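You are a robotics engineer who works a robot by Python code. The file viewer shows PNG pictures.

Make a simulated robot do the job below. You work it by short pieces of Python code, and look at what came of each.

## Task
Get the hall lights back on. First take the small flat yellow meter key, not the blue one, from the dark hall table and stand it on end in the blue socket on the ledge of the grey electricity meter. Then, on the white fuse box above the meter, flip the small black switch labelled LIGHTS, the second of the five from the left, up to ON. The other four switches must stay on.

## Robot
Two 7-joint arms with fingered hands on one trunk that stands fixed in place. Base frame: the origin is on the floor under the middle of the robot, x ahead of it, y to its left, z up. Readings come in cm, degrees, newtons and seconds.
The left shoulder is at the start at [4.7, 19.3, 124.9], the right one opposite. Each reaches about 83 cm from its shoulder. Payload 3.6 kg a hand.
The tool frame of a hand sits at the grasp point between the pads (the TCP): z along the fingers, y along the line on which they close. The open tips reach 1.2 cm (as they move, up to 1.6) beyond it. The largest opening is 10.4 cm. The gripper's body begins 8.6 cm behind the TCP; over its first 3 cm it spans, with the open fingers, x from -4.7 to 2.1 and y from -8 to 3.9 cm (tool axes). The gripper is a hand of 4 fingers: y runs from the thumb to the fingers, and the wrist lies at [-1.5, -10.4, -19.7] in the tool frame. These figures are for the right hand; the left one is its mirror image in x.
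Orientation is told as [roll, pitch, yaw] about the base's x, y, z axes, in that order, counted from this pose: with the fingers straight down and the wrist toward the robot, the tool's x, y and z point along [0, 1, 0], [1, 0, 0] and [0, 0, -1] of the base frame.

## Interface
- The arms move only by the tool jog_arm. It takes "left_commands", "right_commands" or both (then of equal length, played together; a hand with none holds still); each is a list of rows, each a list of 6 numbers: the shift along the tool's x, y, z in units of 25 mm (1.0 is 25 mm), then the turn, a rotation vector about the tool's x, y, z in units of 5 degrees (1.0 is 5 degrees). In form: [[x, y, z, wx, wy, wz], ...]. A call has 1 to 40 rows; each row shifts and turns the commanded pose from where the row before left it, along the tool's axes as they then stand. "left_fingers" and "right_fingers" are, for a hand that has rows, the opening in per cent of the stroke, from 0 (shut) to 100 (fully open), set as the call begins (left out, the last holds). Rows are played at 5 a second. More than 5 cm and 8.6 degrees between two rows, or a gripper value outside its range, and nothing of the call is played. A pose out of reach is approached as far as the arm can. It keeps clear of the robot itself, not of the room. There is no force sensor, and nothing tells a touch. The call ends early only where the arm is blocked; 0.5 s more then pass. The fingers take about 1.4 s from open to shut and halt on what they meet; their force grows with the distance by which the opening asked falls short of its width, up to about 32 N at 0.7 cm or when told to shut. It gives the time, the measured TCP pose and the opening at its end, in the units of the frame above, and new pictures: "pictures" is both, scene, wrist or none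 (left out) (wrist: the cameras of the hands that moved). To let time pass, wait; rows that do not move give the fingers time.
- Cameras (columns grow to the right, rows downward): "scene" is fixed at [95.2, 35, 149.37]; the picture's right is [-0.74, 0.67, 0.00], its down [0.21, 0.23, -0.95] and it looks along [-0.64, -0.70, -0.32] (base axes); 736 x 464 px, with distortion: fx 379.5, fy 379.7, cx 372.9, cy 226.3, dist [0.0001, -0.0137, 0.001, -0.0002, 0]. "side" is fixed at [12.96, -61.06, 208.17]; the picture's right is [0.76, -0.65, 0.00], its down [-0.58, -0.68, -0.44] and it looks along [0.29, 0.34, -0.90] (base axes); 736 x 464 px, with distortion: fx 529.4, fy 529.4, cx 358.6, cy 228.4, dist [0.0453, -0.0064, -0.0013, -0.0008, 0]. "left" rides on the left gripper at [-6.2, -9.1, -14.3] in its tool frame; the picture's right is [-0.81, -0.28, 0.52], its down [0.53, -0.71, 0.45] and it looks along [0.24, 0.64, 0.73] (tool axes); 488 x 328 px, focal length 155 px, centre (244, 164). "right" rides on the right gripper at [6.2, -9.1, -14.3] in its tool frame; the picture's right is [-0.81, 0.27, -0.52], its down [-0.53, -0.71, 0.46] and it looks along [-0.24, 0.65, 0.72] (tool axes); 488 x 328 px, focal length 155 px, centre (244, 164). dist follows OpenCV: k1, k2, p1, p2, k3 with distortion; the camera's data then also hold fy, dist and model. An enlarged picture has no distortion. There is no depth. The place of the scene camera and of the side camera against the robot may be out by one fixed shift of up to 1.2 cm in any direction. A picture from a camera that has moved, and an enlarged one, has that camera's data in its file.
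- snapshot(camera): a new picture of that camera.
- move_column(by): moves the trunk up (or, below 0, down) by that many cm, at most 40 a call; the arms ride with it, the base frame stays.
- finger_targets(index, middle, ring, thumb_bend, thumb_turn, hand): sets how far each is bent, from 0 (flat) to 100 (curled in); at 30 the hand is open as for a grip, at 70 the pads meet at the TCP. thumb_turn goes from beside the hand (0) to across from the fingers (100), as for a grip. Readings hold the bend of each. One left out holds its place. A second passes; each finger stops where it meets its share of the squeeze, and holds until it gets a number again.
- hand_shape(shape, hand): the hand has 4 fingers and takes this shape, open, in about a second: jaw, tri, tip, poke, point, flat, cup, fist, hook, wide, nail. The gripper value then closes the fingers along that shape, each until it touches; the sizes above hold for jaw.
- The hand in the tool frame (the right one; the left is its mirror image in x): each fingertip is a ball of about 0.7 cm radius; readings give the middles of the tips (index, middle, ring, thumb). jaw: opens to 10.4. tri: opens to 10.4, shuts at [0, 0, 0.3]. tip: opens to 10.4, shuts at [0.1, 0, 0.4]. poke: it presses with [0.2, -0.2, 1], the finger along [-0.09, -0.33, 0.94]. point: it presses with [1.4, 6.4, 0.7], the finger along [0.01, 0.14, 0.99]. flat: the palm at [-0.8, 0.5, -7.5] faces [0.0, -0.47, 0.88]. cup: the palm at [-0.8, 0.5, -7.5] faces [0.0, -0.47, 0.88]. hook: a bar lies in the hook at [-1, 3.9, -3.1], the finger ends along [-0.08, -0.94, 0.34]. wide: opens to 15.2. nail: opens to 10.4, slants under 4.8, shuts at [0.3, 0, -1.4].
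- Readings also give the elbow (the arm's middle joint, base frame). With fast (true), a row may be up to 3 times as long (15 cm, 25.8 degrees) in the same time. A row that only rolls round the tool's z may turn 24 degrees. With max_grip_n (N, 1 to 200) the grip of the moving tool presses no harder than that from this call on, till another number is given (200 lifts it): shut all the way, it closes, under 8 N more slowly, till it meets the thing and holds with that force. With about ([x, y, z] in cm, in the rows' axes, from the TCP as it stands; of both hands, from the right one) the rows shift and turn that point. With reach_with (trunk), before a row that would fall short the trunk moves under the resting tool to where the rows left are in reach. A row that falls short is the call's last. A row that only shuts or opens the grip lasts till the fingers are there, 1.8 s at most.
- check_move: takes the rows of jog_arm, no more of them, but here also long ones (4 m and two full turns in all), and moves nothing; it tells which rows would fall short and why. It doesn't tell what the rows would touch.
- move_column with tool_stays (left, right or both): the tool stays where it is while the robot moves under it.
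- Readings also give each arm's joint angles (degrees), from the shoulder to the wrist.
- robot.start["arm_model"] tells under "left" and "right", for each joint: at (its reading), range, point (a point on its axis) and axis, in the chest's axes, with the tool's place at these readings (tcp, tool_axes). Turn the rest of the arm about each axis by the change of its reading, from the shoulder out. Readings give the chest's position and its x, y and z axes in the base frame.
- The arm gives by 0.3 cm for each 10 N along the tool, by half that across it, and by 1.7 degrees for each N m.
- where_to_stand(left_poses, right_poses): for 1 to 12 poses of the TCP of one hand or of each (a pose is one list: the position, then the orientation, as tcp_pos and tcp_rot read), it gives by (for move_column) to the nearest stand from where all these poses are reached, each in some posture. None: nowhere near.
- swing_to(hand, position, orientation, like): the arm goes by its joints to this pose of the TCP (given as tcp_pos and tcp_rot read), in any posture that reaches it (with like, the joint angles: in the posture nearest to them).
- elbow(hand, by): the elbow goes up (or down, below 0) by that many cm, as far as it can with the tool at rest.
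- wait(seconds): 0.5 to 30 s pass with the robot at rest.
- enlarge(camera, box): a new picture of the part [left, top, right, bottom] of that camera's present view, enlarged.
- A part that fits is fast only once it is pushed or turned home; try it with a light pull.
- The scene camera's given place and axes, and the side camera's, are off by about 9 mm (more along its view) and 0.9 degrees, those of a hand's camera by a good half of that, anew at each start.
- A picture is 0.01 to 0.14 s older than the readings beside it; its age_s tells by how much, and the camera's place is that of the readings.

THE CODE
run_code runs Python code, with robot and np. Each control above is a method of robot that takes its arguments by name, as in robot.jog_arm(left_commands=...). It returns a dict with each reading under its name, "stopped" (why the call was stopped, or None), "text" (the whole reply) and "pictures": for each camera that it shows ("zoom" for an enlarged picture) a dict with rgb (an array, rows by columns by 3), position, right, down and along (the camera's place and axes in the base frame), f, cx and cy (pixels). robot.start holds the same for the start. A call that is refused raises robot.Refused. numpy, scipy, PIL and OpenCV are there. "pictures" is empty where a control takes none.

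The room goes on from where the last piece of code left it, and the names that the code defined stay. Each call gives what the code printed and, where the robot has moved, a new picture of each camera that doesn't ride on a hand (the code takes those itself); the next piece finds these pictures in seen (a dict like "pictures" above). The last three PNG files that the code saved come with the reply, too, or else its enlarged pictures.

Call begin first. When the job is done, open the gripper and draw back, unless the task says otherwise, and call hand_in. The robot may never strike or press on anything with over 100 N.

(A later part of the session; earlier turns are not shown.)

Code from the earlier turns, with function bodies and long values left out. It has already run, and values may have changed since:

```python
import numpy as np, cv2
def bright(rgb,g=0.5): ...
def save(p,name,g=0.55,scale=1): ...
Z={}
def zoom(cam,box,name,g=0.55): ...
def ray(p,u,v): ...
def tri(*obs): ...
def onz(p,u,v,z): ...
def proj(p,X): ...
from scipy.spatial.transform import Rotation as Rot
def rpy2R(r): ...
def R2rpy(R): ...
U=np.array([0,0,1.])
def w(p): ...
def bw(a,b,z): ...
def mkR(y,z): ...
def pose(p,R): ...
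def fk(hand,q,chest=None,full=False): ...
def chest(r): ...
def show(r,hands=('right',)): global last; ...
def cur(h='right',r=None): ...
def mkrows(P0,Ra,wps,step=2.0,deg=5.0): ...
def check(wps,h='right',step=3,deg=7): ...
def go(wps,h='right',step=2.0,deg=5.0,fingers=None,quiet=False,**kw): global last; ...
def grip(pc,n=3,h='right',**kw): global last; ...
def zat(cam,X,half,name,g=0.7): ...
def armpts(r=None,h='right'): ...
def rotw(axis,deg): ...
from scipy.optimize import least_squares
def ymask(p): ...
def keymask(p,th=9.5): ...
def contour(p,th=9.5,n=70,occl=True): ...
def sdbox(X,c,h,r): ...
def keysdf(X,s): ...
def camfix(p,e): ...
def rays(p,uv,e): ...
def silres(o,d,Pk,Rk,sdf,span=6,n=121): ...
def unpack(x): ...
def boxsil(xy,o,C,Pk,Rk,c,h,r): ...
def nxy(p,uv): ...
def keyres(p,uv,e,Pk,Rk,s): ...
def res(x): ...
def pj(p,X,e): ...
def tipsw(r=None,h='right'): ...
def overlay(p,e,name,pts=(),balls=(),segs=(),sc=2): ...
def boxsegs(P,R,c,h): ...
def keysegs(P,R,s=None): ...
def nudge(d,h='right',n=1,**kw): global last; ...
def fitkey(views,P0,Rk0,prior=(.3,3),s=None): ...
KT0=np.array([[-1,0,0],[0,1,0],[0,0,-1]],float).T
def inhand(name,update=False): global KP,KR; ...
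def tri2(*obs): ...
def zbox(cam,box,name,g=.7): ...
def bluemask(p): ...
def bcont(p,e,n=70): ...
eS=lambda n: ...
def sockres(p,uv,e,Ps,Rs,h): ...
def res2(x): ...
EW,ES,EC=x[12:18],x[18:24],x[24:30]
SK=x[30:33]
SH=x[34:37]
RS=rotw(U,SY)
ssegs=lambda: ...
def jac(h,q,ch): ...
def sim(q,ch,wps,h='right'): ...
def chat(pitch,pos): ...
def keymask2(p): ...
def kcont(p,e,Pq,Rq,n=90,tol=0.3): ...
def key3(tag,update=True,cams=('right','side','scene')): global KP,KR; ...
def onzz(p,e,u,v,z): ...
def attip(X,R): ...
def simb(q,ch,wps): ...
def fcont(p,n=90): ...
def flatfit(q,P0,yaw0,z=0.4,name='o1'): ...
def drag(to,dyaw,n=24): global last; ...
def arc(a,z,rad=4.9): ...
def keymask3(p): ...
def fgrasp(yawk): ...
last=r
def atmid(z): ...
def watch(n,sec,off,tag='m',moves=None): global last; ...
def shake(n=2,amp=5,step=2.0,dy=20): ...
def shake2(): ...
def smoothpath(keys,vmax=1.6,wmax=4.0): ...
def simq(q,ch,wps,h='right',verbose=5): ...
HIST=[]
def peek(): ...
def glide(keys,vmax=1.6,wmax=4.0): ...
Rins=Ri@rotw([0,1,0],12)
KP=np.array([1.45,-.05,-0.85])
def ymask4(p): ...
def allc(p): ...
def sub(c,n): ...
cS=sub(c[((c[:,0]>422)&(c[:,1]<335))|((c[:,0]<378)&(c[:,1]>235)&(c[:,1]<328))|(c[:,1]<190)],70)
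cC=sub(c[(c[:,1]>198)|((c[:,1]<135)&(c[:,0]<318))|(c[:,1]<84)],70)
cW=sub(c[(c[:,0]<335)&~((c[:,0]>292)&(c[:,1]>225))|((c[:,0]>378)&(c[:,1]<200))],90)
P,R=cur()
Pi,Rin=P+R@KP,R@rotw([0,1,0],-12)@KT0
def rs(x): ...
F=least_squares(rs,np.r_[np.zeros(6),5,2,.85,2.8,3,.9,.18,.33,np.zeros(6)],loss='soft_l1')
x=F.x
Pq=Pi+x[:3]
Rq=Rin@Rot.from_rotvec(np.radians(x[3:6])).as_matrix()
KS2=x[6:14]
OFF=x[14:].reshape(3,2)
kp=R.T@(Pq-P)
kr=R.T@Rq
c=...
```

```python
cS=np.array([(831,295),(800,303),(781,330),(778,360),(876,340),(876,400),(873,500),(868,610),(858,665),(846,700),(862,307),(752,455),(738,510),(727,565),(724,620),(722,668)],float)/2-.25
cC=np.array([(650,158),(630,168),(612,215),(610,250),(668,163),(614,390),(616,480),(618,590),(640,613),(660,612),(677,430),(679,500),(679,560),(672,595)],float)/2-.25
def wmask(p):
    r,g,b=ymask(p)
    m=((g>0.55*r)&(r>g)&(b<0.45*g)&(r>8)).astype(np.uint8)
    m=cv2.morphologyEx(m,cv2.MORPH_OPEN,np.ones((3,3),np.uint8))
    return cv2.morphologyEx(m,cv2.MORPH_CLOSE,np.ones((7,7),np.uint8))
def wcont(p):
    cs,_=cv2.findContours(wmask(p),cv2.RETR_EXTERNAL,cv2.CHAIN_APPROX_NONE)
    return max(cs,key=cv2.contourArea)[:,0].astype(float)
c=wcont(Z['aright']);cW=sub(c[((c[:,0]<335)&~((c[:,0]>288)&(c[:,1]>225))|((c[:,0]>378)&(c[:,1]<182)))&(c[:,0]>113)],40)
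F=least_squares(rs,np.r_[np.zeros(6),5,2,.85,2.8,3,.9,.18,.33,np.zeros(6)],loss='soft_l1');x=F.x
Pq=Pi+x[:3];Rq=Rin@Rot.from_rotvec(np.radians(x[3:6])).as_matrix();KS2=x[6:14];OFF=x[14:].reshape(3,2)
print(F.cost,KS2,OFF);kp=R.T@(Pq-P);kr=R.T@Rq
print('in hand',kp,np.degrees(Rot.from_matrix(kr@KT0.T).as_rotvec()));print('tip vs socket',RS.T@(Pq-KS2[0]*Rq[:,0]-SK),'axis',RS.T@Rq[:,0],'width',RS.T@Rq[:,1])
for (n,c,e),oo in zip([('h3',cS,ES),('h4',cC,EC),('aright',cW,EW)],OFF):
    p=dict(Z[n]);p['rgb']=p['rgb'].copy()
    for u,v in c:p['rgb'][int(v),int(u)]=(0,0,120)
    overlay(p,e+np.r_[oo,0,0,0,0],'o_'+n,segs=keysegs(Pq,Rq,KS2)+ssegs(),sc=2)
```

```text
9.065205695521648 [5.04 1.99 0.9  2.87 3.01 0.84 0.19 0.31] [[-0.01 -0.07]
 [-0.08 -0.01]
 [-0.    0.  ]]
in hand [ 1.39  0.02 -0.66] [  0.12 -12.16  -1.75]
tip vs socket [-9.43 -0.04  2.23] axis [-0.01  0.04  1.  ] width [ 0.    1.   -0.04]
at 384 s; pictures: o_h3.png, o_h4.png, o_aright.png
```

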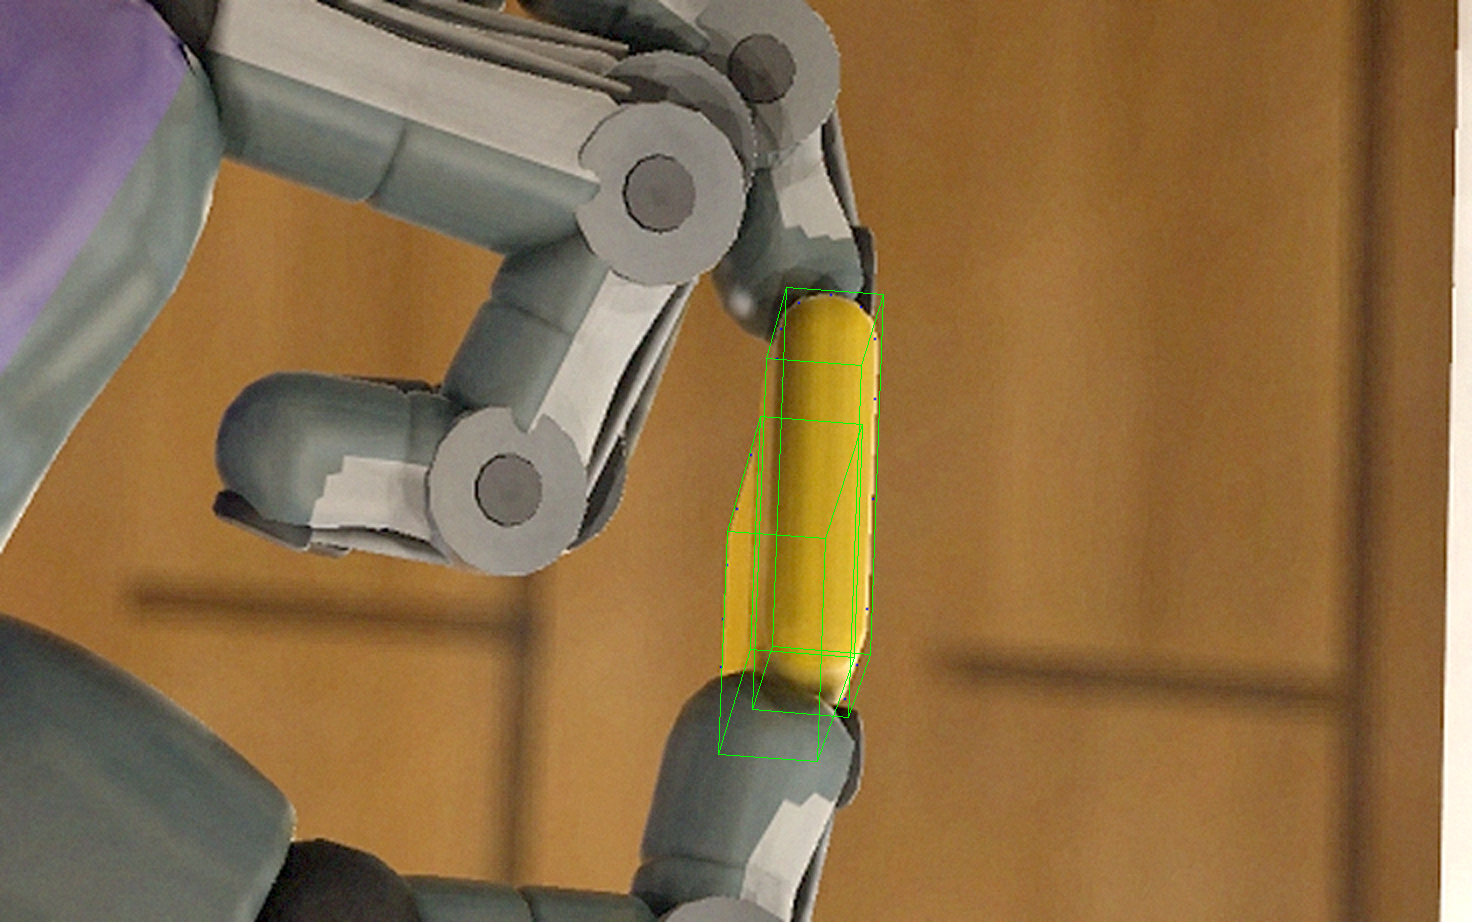

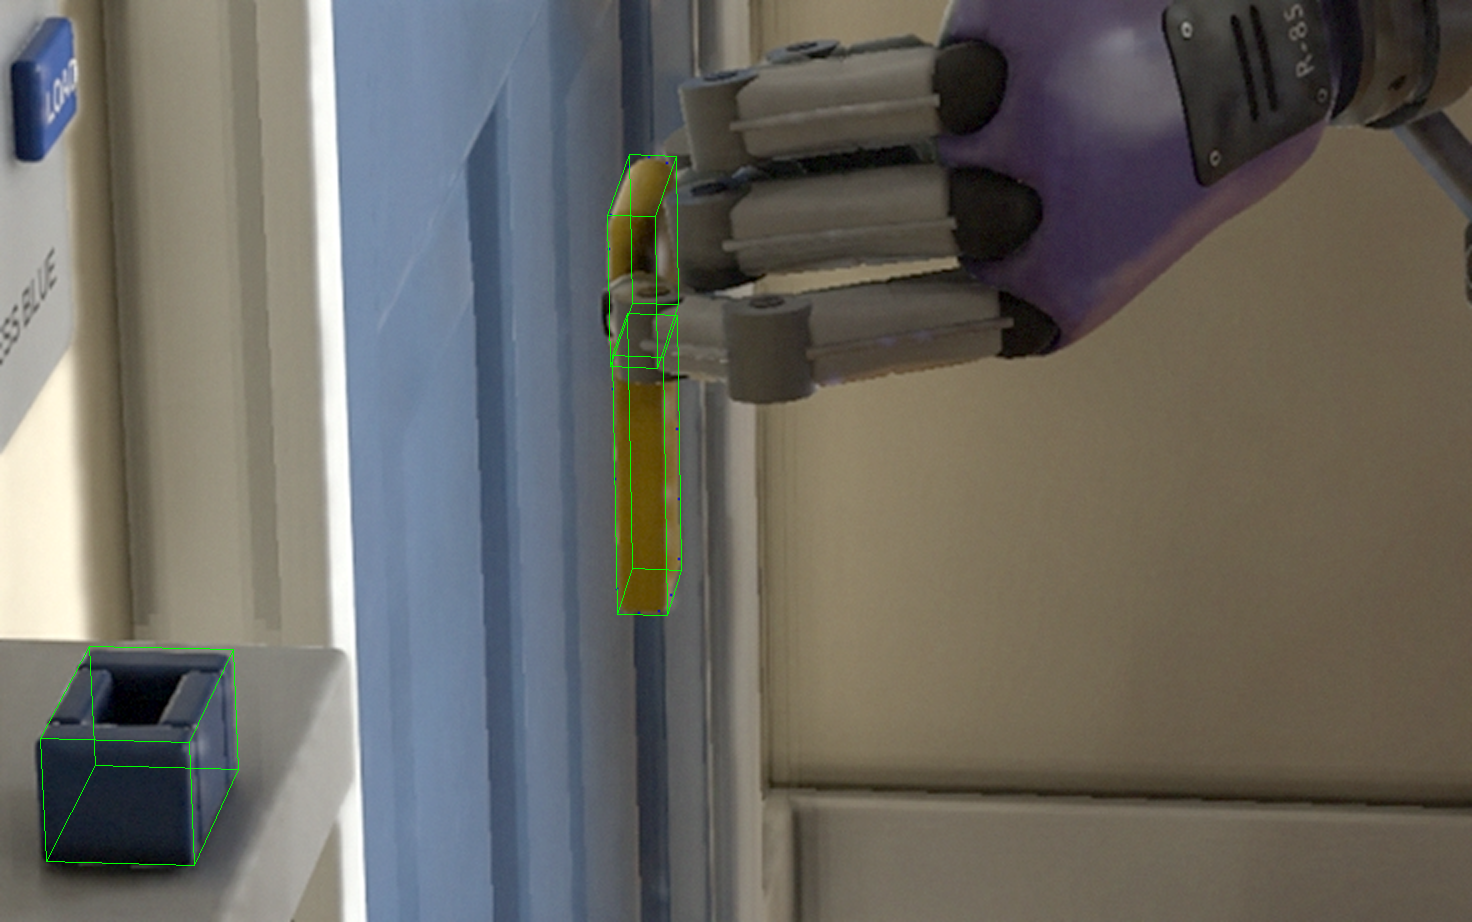

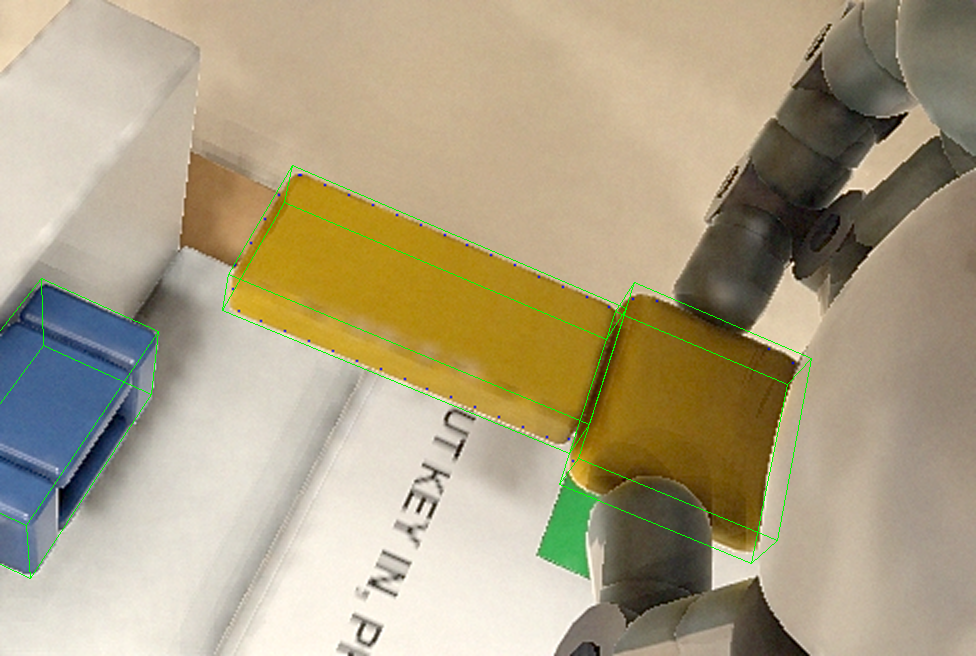

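```python
KP,KR,KS=kp,kr,KS2
RKI=np.stack([U,RS[:,1],np.cross(U,RS[:,1])],1)
def keyat(da,db,dz):
    Rh=RKI@KR.T;tip=SK+RS@[da,db,dz];return (tip+KS[0]*U-Rh@KP,Rh)
print(w(keyat(0,0,.8)[0]),R2rpy(keyat(0,0,.8)[1]))
glide([keyat(-1.5,0,1.6),keyat(0,0,.8)],vmax=.9,wmax=1);peek()
def look(tag='b'):
    P,R=cur();Pq,Rq=P+R@KP,R@KR
    print('tip vs socket by readings',RS.T@(Pq-KS[0]*Rq[:,0]-SK),'axis',RS.T@Rq[:,0],'width',RS.T@Rq[:,1])
    for cam,e,hw,X in (('right',EW,62,SK+2.3*U),('side',ES,30,SK+2*U),('scene',EC,30,SK+2.5*U)):
        p0=robot.snapshot(camera=cam)['pictures'][cam];u,v=pj(p0,X,e)[0][0];hh=hw*.65
        q=robot.enlarge(camera=cam,box=[int(u-hw),int(v-hh),int(u+hw),int(v+hh)])['pictures']['zoom'];Z[tag+cam]=q
        overlay(q,e,tag+cam,segs=keysegs(Pq,Rq)+ssegs(),sc=2 if cam=='right' else 1.5)
look()
```

```text
[ 68.39 -18.   107.56] [-77.84  -1.75  45.41]
t 387.1 stopped: None
right pos [35.59, -61.09, 107.55] wall [ 68.36 -18.03 107.55] rot [-77.9, -1.8, 45.3] w 2.71 q [-30.1, 46.4, 89.3, 116.1, 102.6, -35.9, -100.9] elbow(w) [ 24.81 -37.43 100.86]
chest [6.53, -0.05, 111.01] 32.7 [-33.0, 20.6]
  err [-0.04  0.   -0.01] [-0.01 -0.08 -0.11]
  rows 15 took 3.4
  grip w 2.71 [ 0.14  2.01 -1.4 ] [ 0.08 -2.25 -1.48]
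tip vs socket by readings [-0.02 -0.02  0.79] axis [-0. -0.  1.] width [0. 1. 0.]
at 387 s; pictures: scene, side, bright.png, bside.png, bscene.png
```

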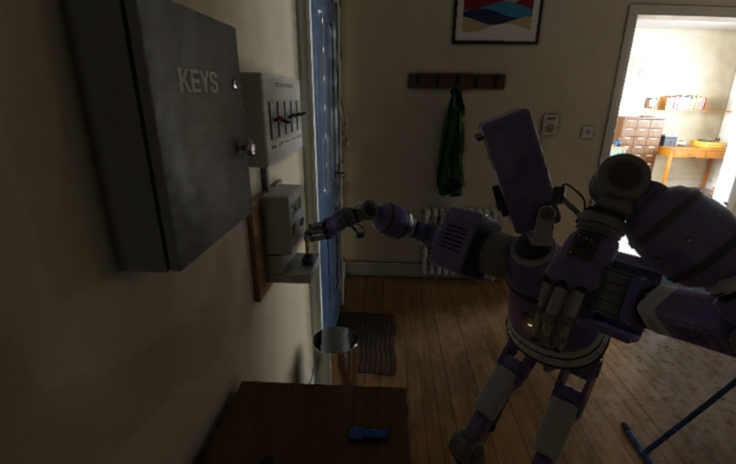

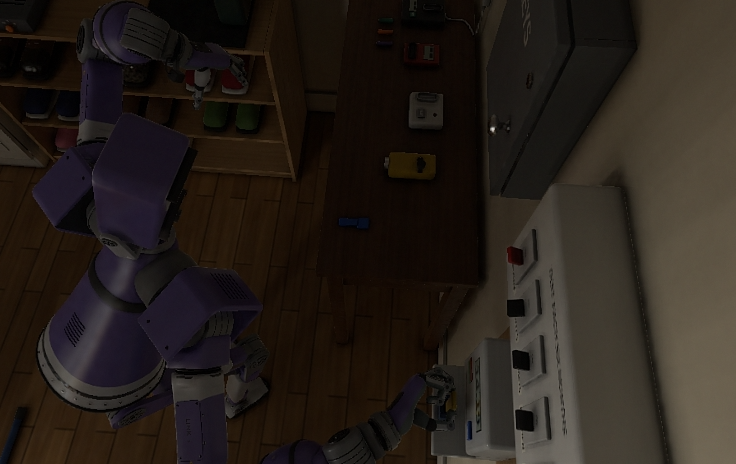

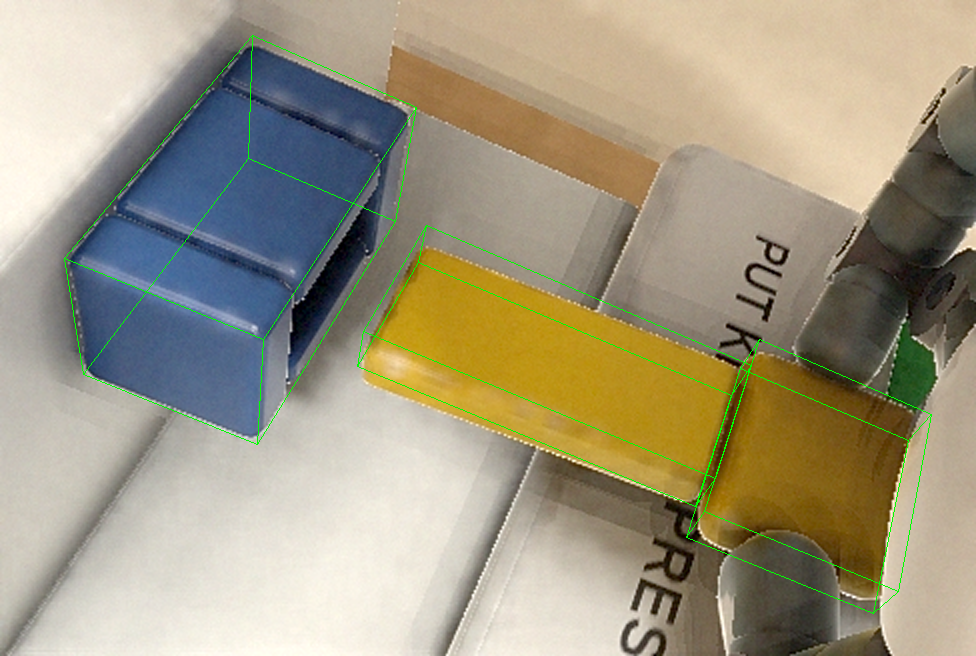

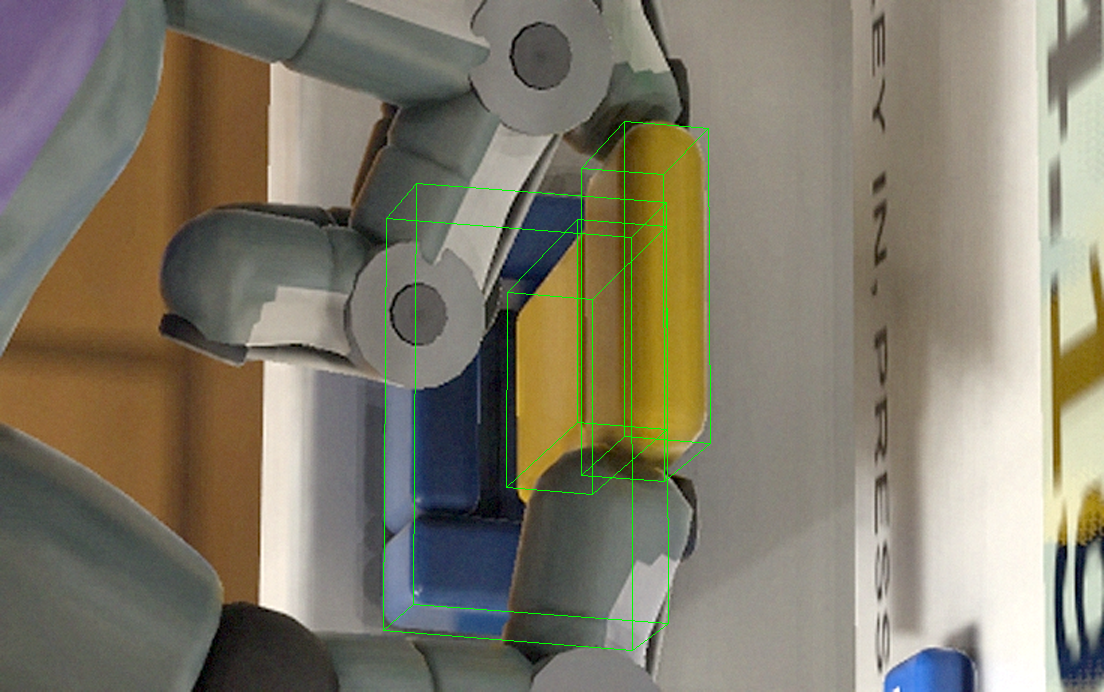

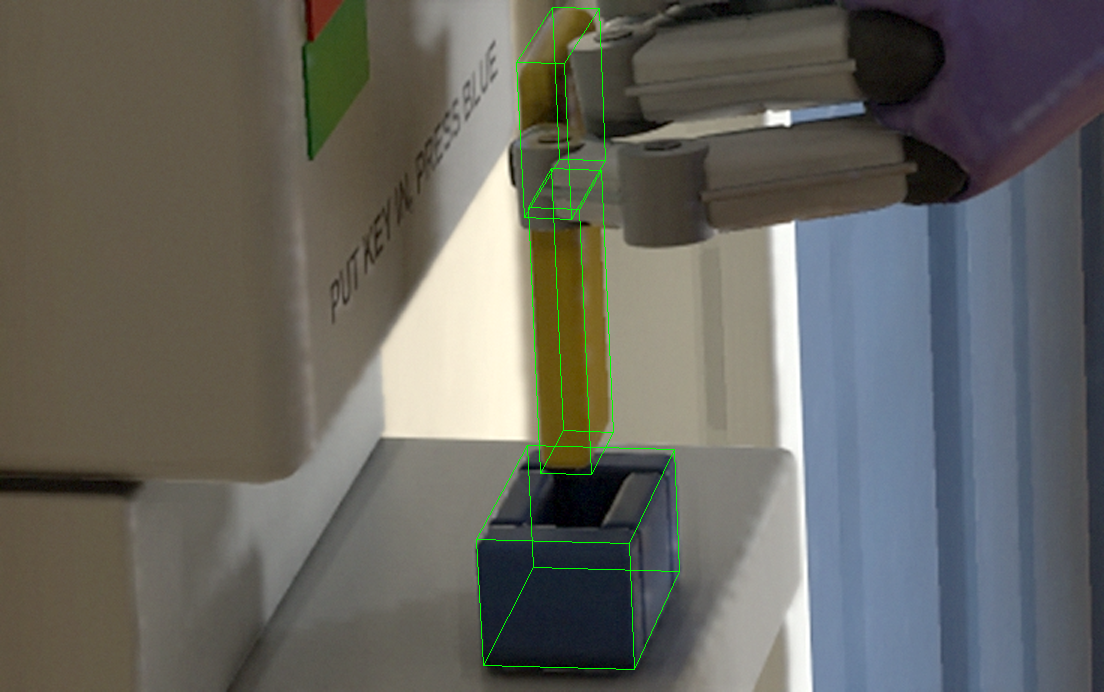

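```python
def cont_all(m):
    cs,_=cv2.findContours(m,cv2.RETR_EXTERNAL,cv2.CHAIN_APPROX_NONE)
    cs=[x[:,0] for x in cs if cv2.contourArea(x)>150]
    return np.vstack(cs).astype(float) if cs else np.zeros((0,2))
def measure(tag='b',draw=True):
    global KP,KR
    P,R=cur();Pi,Rin=P+R@KP,R@KR;V={}
    for cam,e,hw,X in (('right',EW,62,SK+2.3*U),('side',ES,30,SK+2*U),('scene',EC,30,SK+2.5*U)):
        p0=robot.snapshot(camera=cam)['pictures'][cam];u,v=pj(p0,X,e)[0][0];hh=hw*.65
        V[cam]=robot.enlarge(camera=cam,box=[int(u-hw),int(v-hh),int(u+hw),int(v+hh)])['pictures']['zoom']
    q=V['right'];cb=bcont(q,EW)
    if len(cb)>20:
        cb=cb[np.abs(sockres(q,cb,EW,SK,RS,SH))<.3]
        ow=least_squares(lambda o:np.r_[sockres(q,cb,EW+np.r_[o,0,0,0,0],SK,RS,SH)/.05,o/.15],[0,0],loss='soft_l1').x
    else: ow=np.zeros(2)
    E={'right':EW+np.r_[ow,0,0,0,0],'side':ES,'scene':EC};views=[]
    for cam in V:
        p=V[cam];c=cont_all(wmask(p));H,Wd=p['rgb'].shape[:2]
        c=c[(c[:,0]>2)&(c[:,0]<Wd-3)&(c[:,1]>2)&(c[:,1]<H-3)]
        c=c[np.abs(keyres(p,c,E[cam],Pi,Rin,KS))<.3]
        for X in tipsw():
            uv,z=pj(p,X,E[cam]);c=c[np.linalg.norm(c-uv[0],axis=1)>1.5*p['f']/z[0]]
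        ax=pj(p,np.array([Pi,Pi-5*Rin[:,0]]),E[cam])[0]
        if cam=='scene': c=c[(c[:,1]>ax[0,1]+35)&(c[:,0]<np.interp(c[:,1],ax[:,1],ax[:,0])-8)&(c[:,1]<ax[1,1]+5)]
        if cam=='right': c=c[c[:,0]<ax[0,0]+25]
        if cam=='side': c=c[(c[:,0]<ax[0,0]-35)|(c[:,0]>ax[0,0]+40)]
        if len(c)>3: views.append((p,sub(c,60 if cam=='right' else 25),E[cam]))
    Pq,Rq,cost=fitkey(views,Pi,Rin,prior=(.1,np.array([1.,2,2])))
    d=RS.T@(Pq-KS[0]*Rq[:,0]-SK)
    print('tip vs socket',d,'axis',RS.T@Rq[:,0],'width',RS.T@Rq[:,1],'cost',round(cost,1),[len(v[1]) for v in views],'cam off',ow)
    if draw:
        for cam in V:
            p=dict(V[cam]);p['rgb']=p['rgb'].copy()
            for pp,c,e in views:
                if pp is V[cam]:
                    for u,v in c:p['rgb'][int(v),int(u)]=(0,0,120)
            overlay(p,E[cam],tag+cam,segs=keysegs(Pq,Rq)+ssegs(),sc=2 if cam=='right' else 1.5)
    KP,KR=R.T@(Pq-P),R.T@Rq
    return d
d=measure(draw=False)
r=nudge(RS@[-d[0],-d[1],0.35-d[2]],n=2)
d=measure()
```

```text
tip vs socket [ 0.   -0.2   0.94] axis [-0.01  0.04  1.  ] width [ 0.    1.   -0.04] cost 6.5 [60, 25, 25] cam off [ 0.08 -0.01]
tip vs socket [-0.06  0.17  0.31] axis [0. 0. 1.] width [ 0.01  1.   -0.  ] cost 6.3 [60, 25, 25] cam off [0.18 0.05]
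at 388 s; pictures: scene, side, bright.png, bside.png, bscene.png
```

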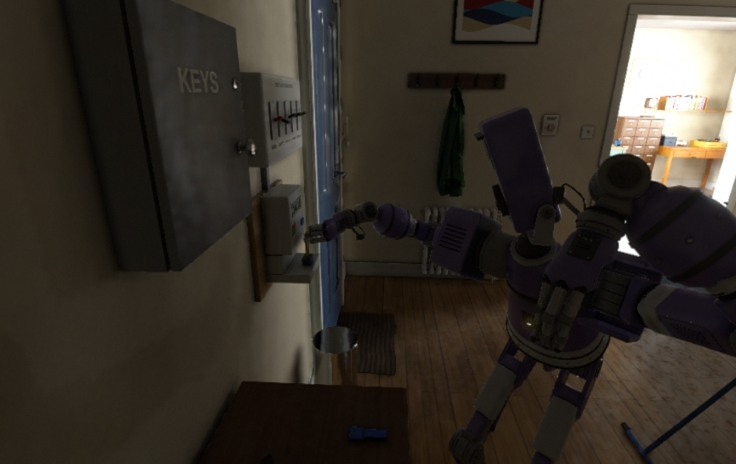

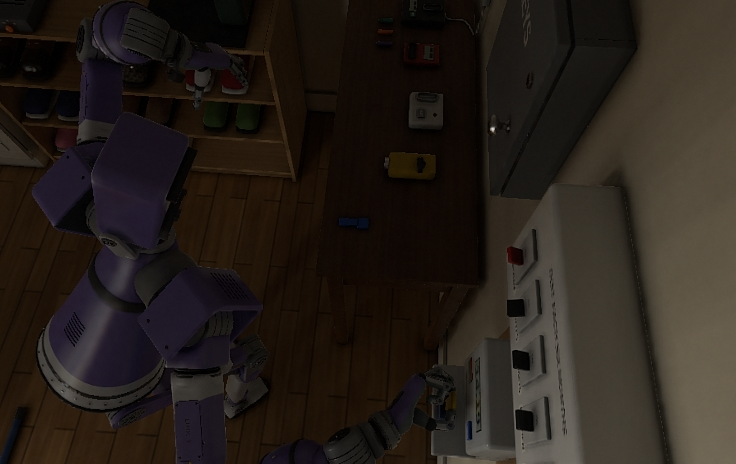

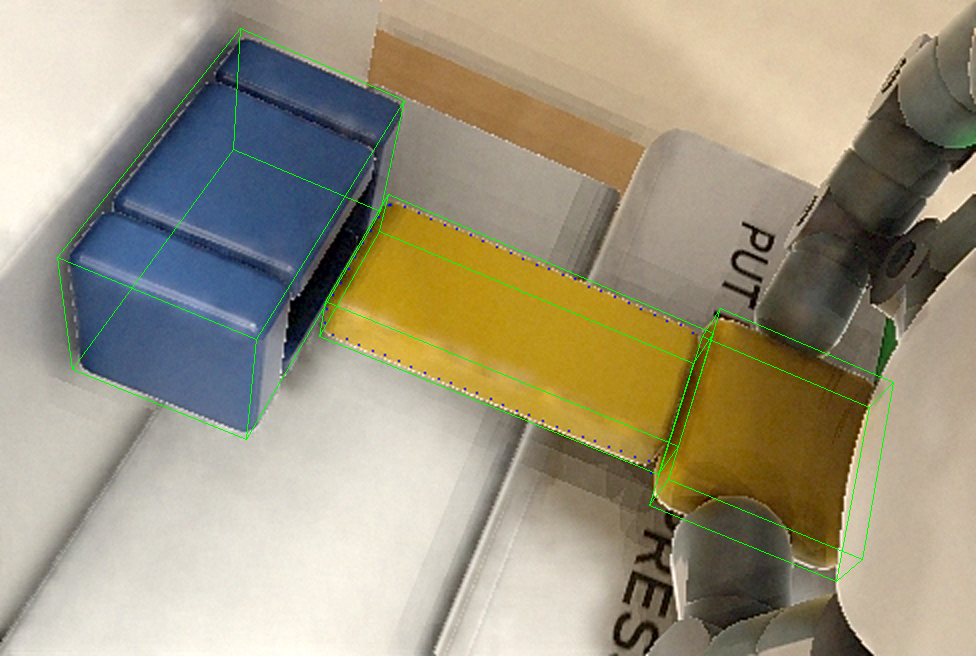

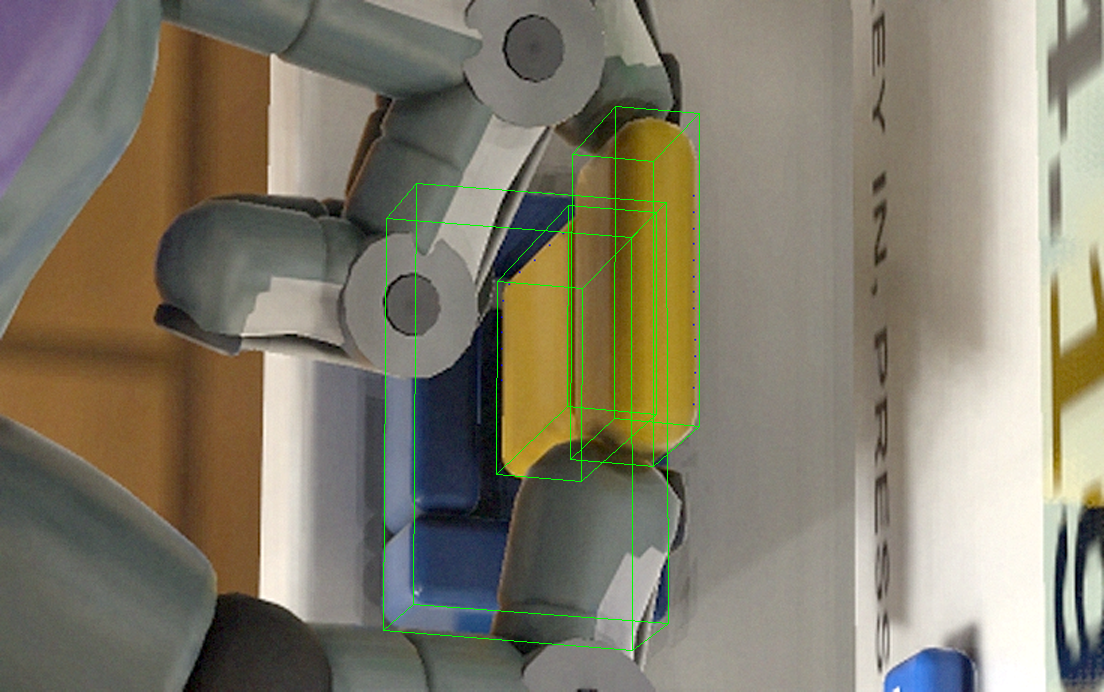

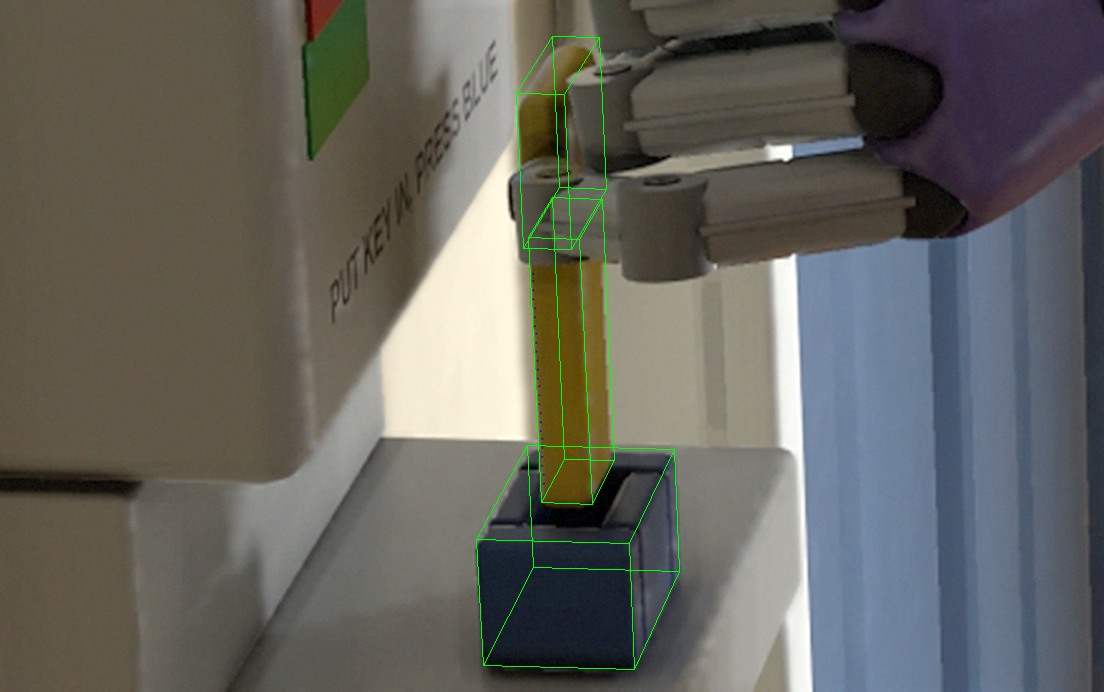

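```python
nudge(RS@[0.03,-0.13,-0.1],n=1)
d=measure(draw=False);k0=KP.copy()
nudge(RS@[-.5*d[0],-.5*(d[1]+.02),-0.55],n=2)
d=measure();print('shift in hand',KP-k0,last['right_grip_width'],last['right_fingertips'])
```

```text
tip vs socket [-0.08  0.08  0.22] axis [0.   0.01 1.  ] width [ 0.01  1.   -0.01] cost 4.8 [60, 25, 25] cam off [ 0.16 -0.06]
tip vs socket [-0.06  0.07 -0.02] axis [-0.01  0.    1.  ] width [ 0.01  1.   -0.  ] cost 14.3 [60, 25, 25] cam off [ 0.17 -0.04]
shift in hand [-0.12  0.07 -0.18] 2.7 [[0.14, 2.01, -1.4], [-0.83, -0.35, -5.68], [-2.53, -0.43, -6.43], [0.19, -2.14, -1.52]]
at 389 s; pictures: scene, side, bright.png, bside.png, bscene.png
```

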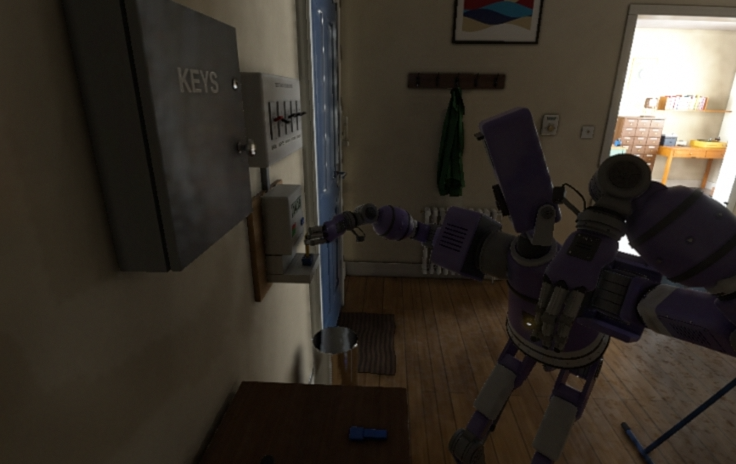

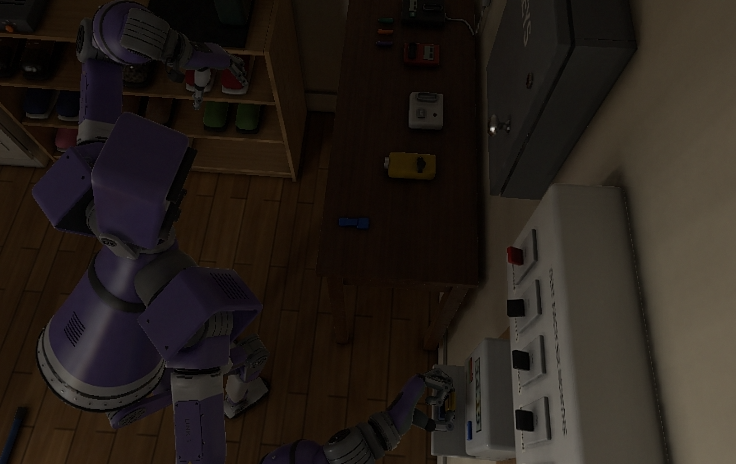

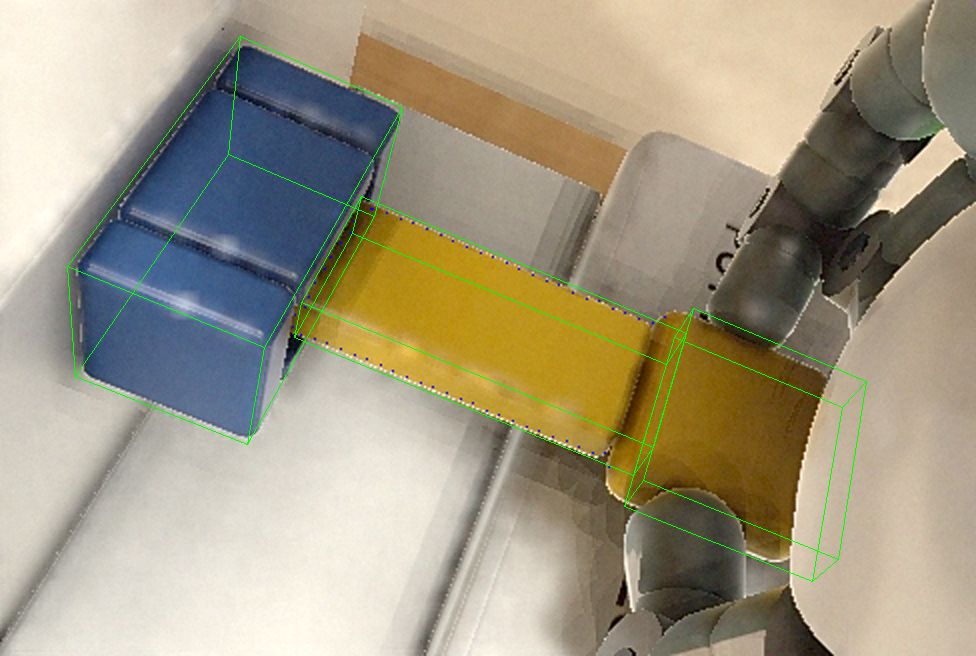

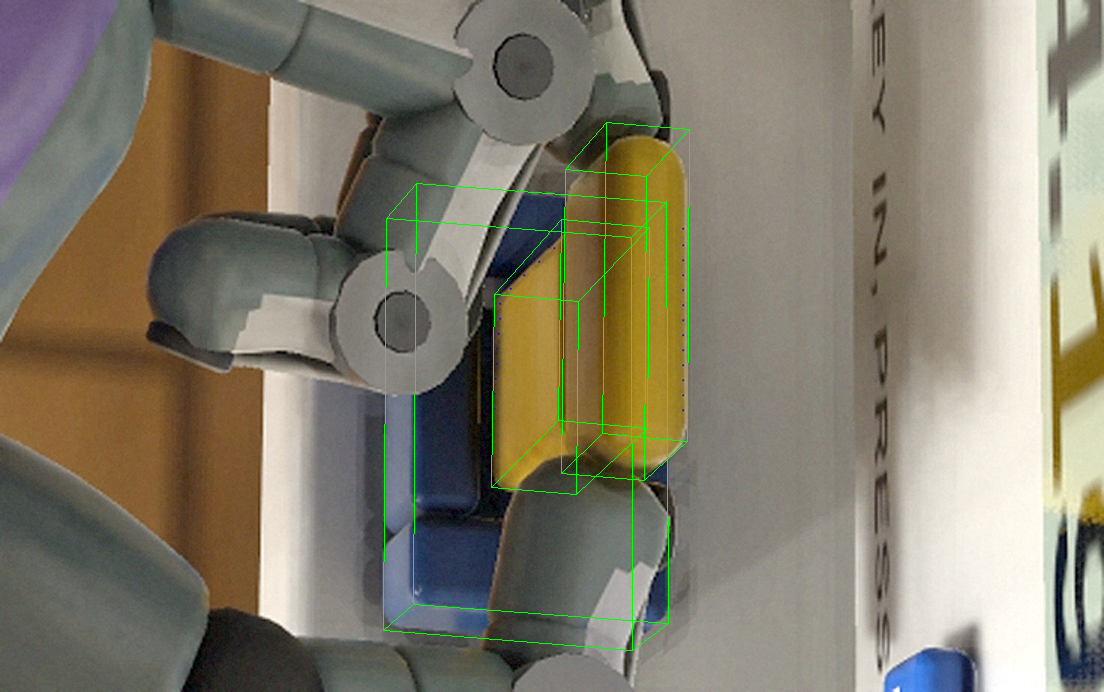

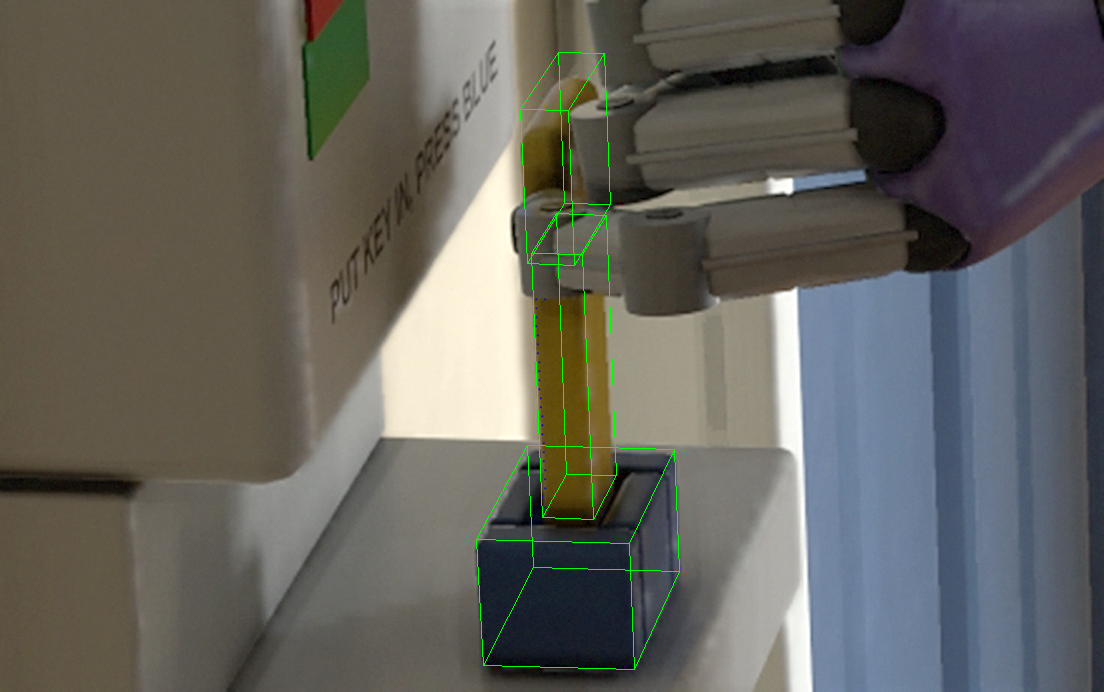

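```python
KP=k0.copy();HIST=HIST[:1]
peek()
nudge(RS@[0.04,-0.04,-0.8],n=3);peek()
nudge(RS@[0,0,-0.8],n=3);peek()
look('b')
import shutil;shutil.copy('hist.png','hist2.png')
```

```text
grip w 2.7 [ 0.14  2.01 -1.4 ] [ 0.19 -2.14 -1.52]
  grip w 2.7 [ 0.14  2.01 -1.4 ] [ 0.19 -2.14 -1.52]
  grip w 2.7 [ 0.14  2.01 -1.4 ] [ 0.19 -2.14 -1.52]
tip vs socket by readings [ 0.13  0.08 -1.93] axis [-0.01  0.    1.  ] width [ 0.01  1.   -0.  ]
at 391 s; pictures: scene, side, bside.png, bscene.png, hist2.png
```

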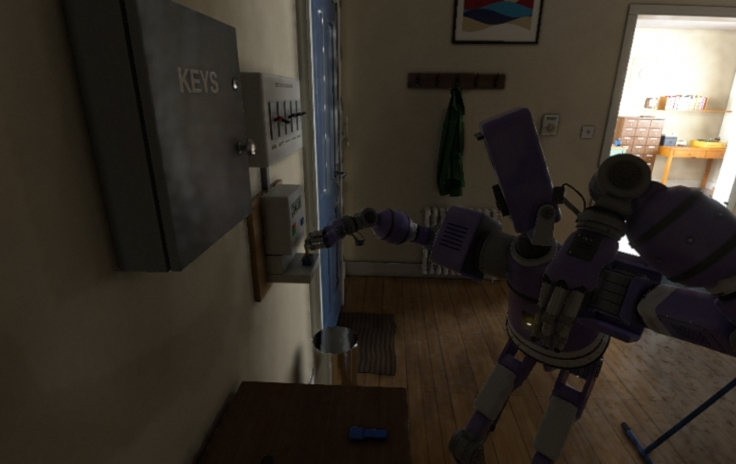

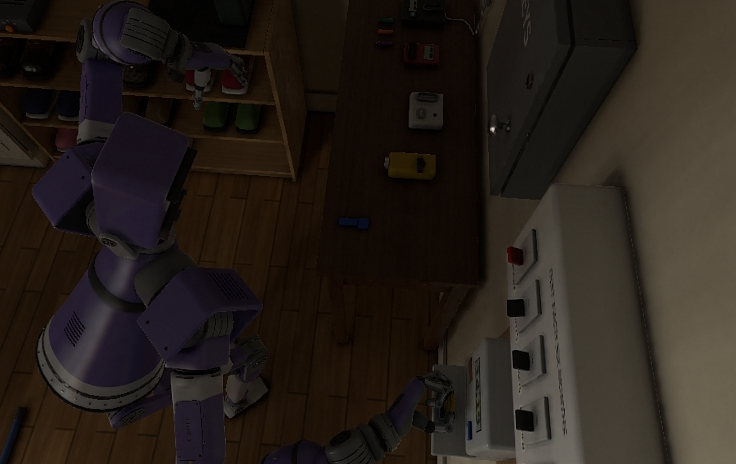

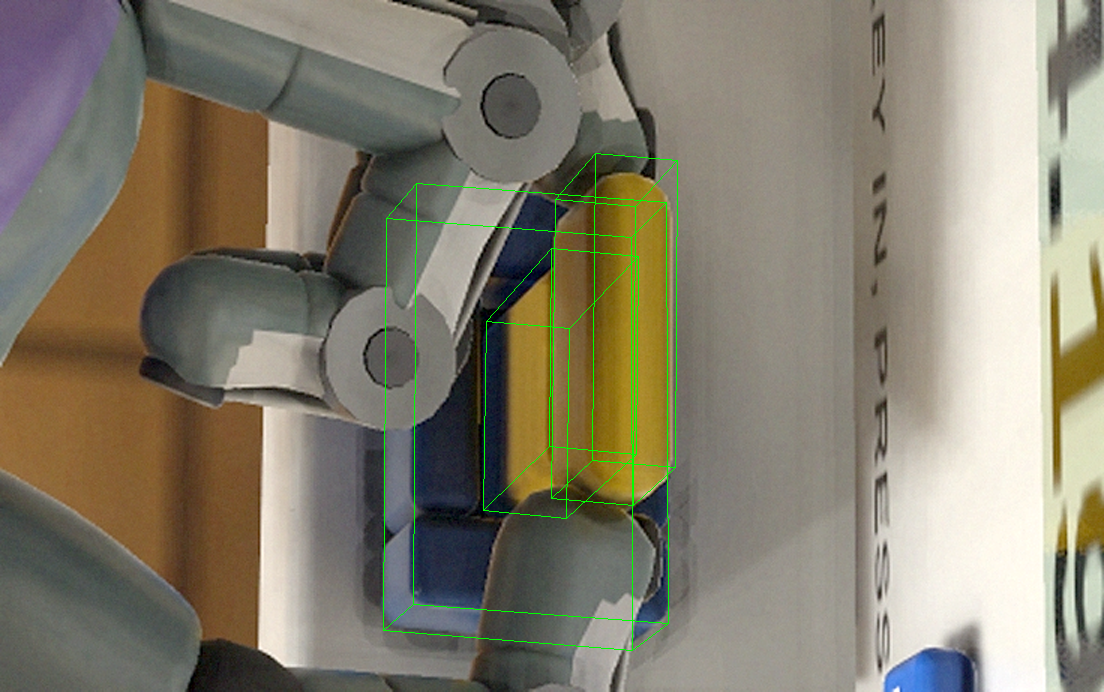

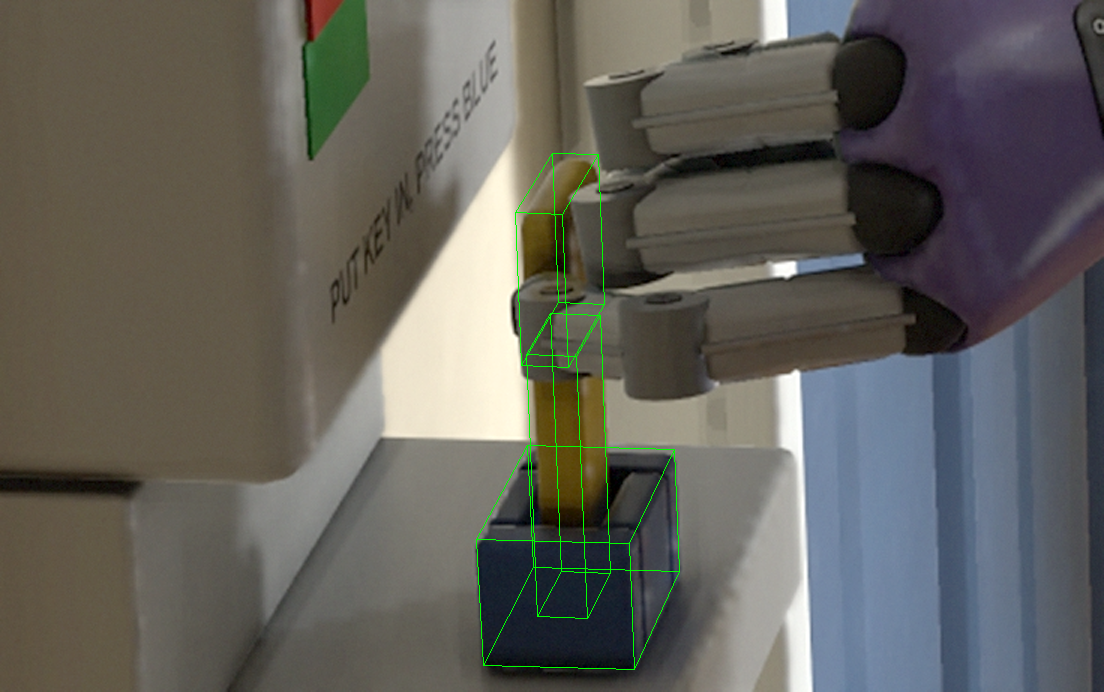

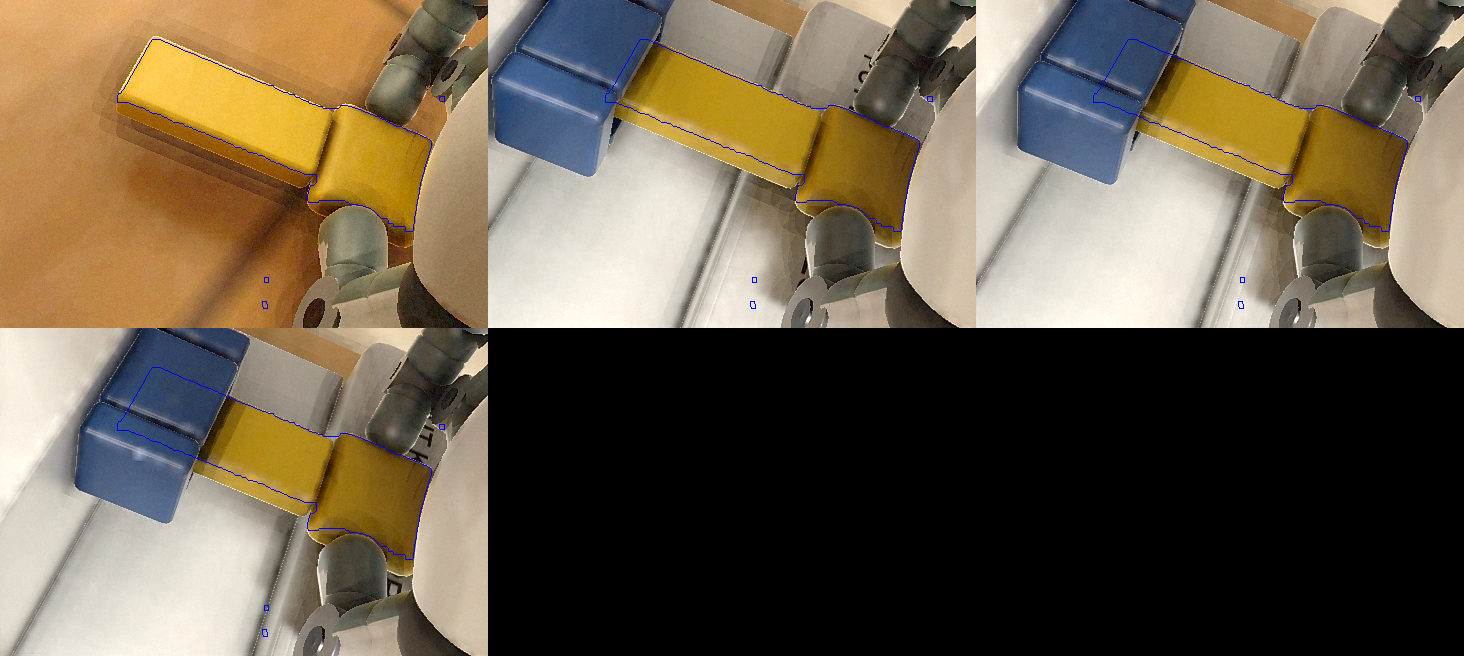

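```python
for dz in (.3,.2,.15):
    nudge([0,0,-dz],n=2);peek();P,R=cur();print(RS.T@(P+R@KP-KS[0]*(R@KR)[:,0]-SK))
look('b');shutil.copy('hist.png','hist2.png')
```

```text
grip w 2.7 [ 0.14  2.01 -1.4 ] [ 0.19 -2.14 -1.52]
[ 0.12 -0.07 -2.22]
  grip w 2.7 [ 0.14  2.01 -1.4 ] [ 0.19 -2.14 -1.52]
[ 0.09 -0.04 -2.18]
  grip w 2.7 [ 0.14  2.01 -1.4 ] [ 0.19 -2.14 -1.52]
[ 0.1   0.01 -2.48]
tip vs socket by readings [ 0.1   0.01 -2.48] axis [-0.01  0.    1.  ] width [ 0.01  1.   -0.  ]
at 393 s; pictures: scene, side, bside.png, bscene.png, hist2.png
```

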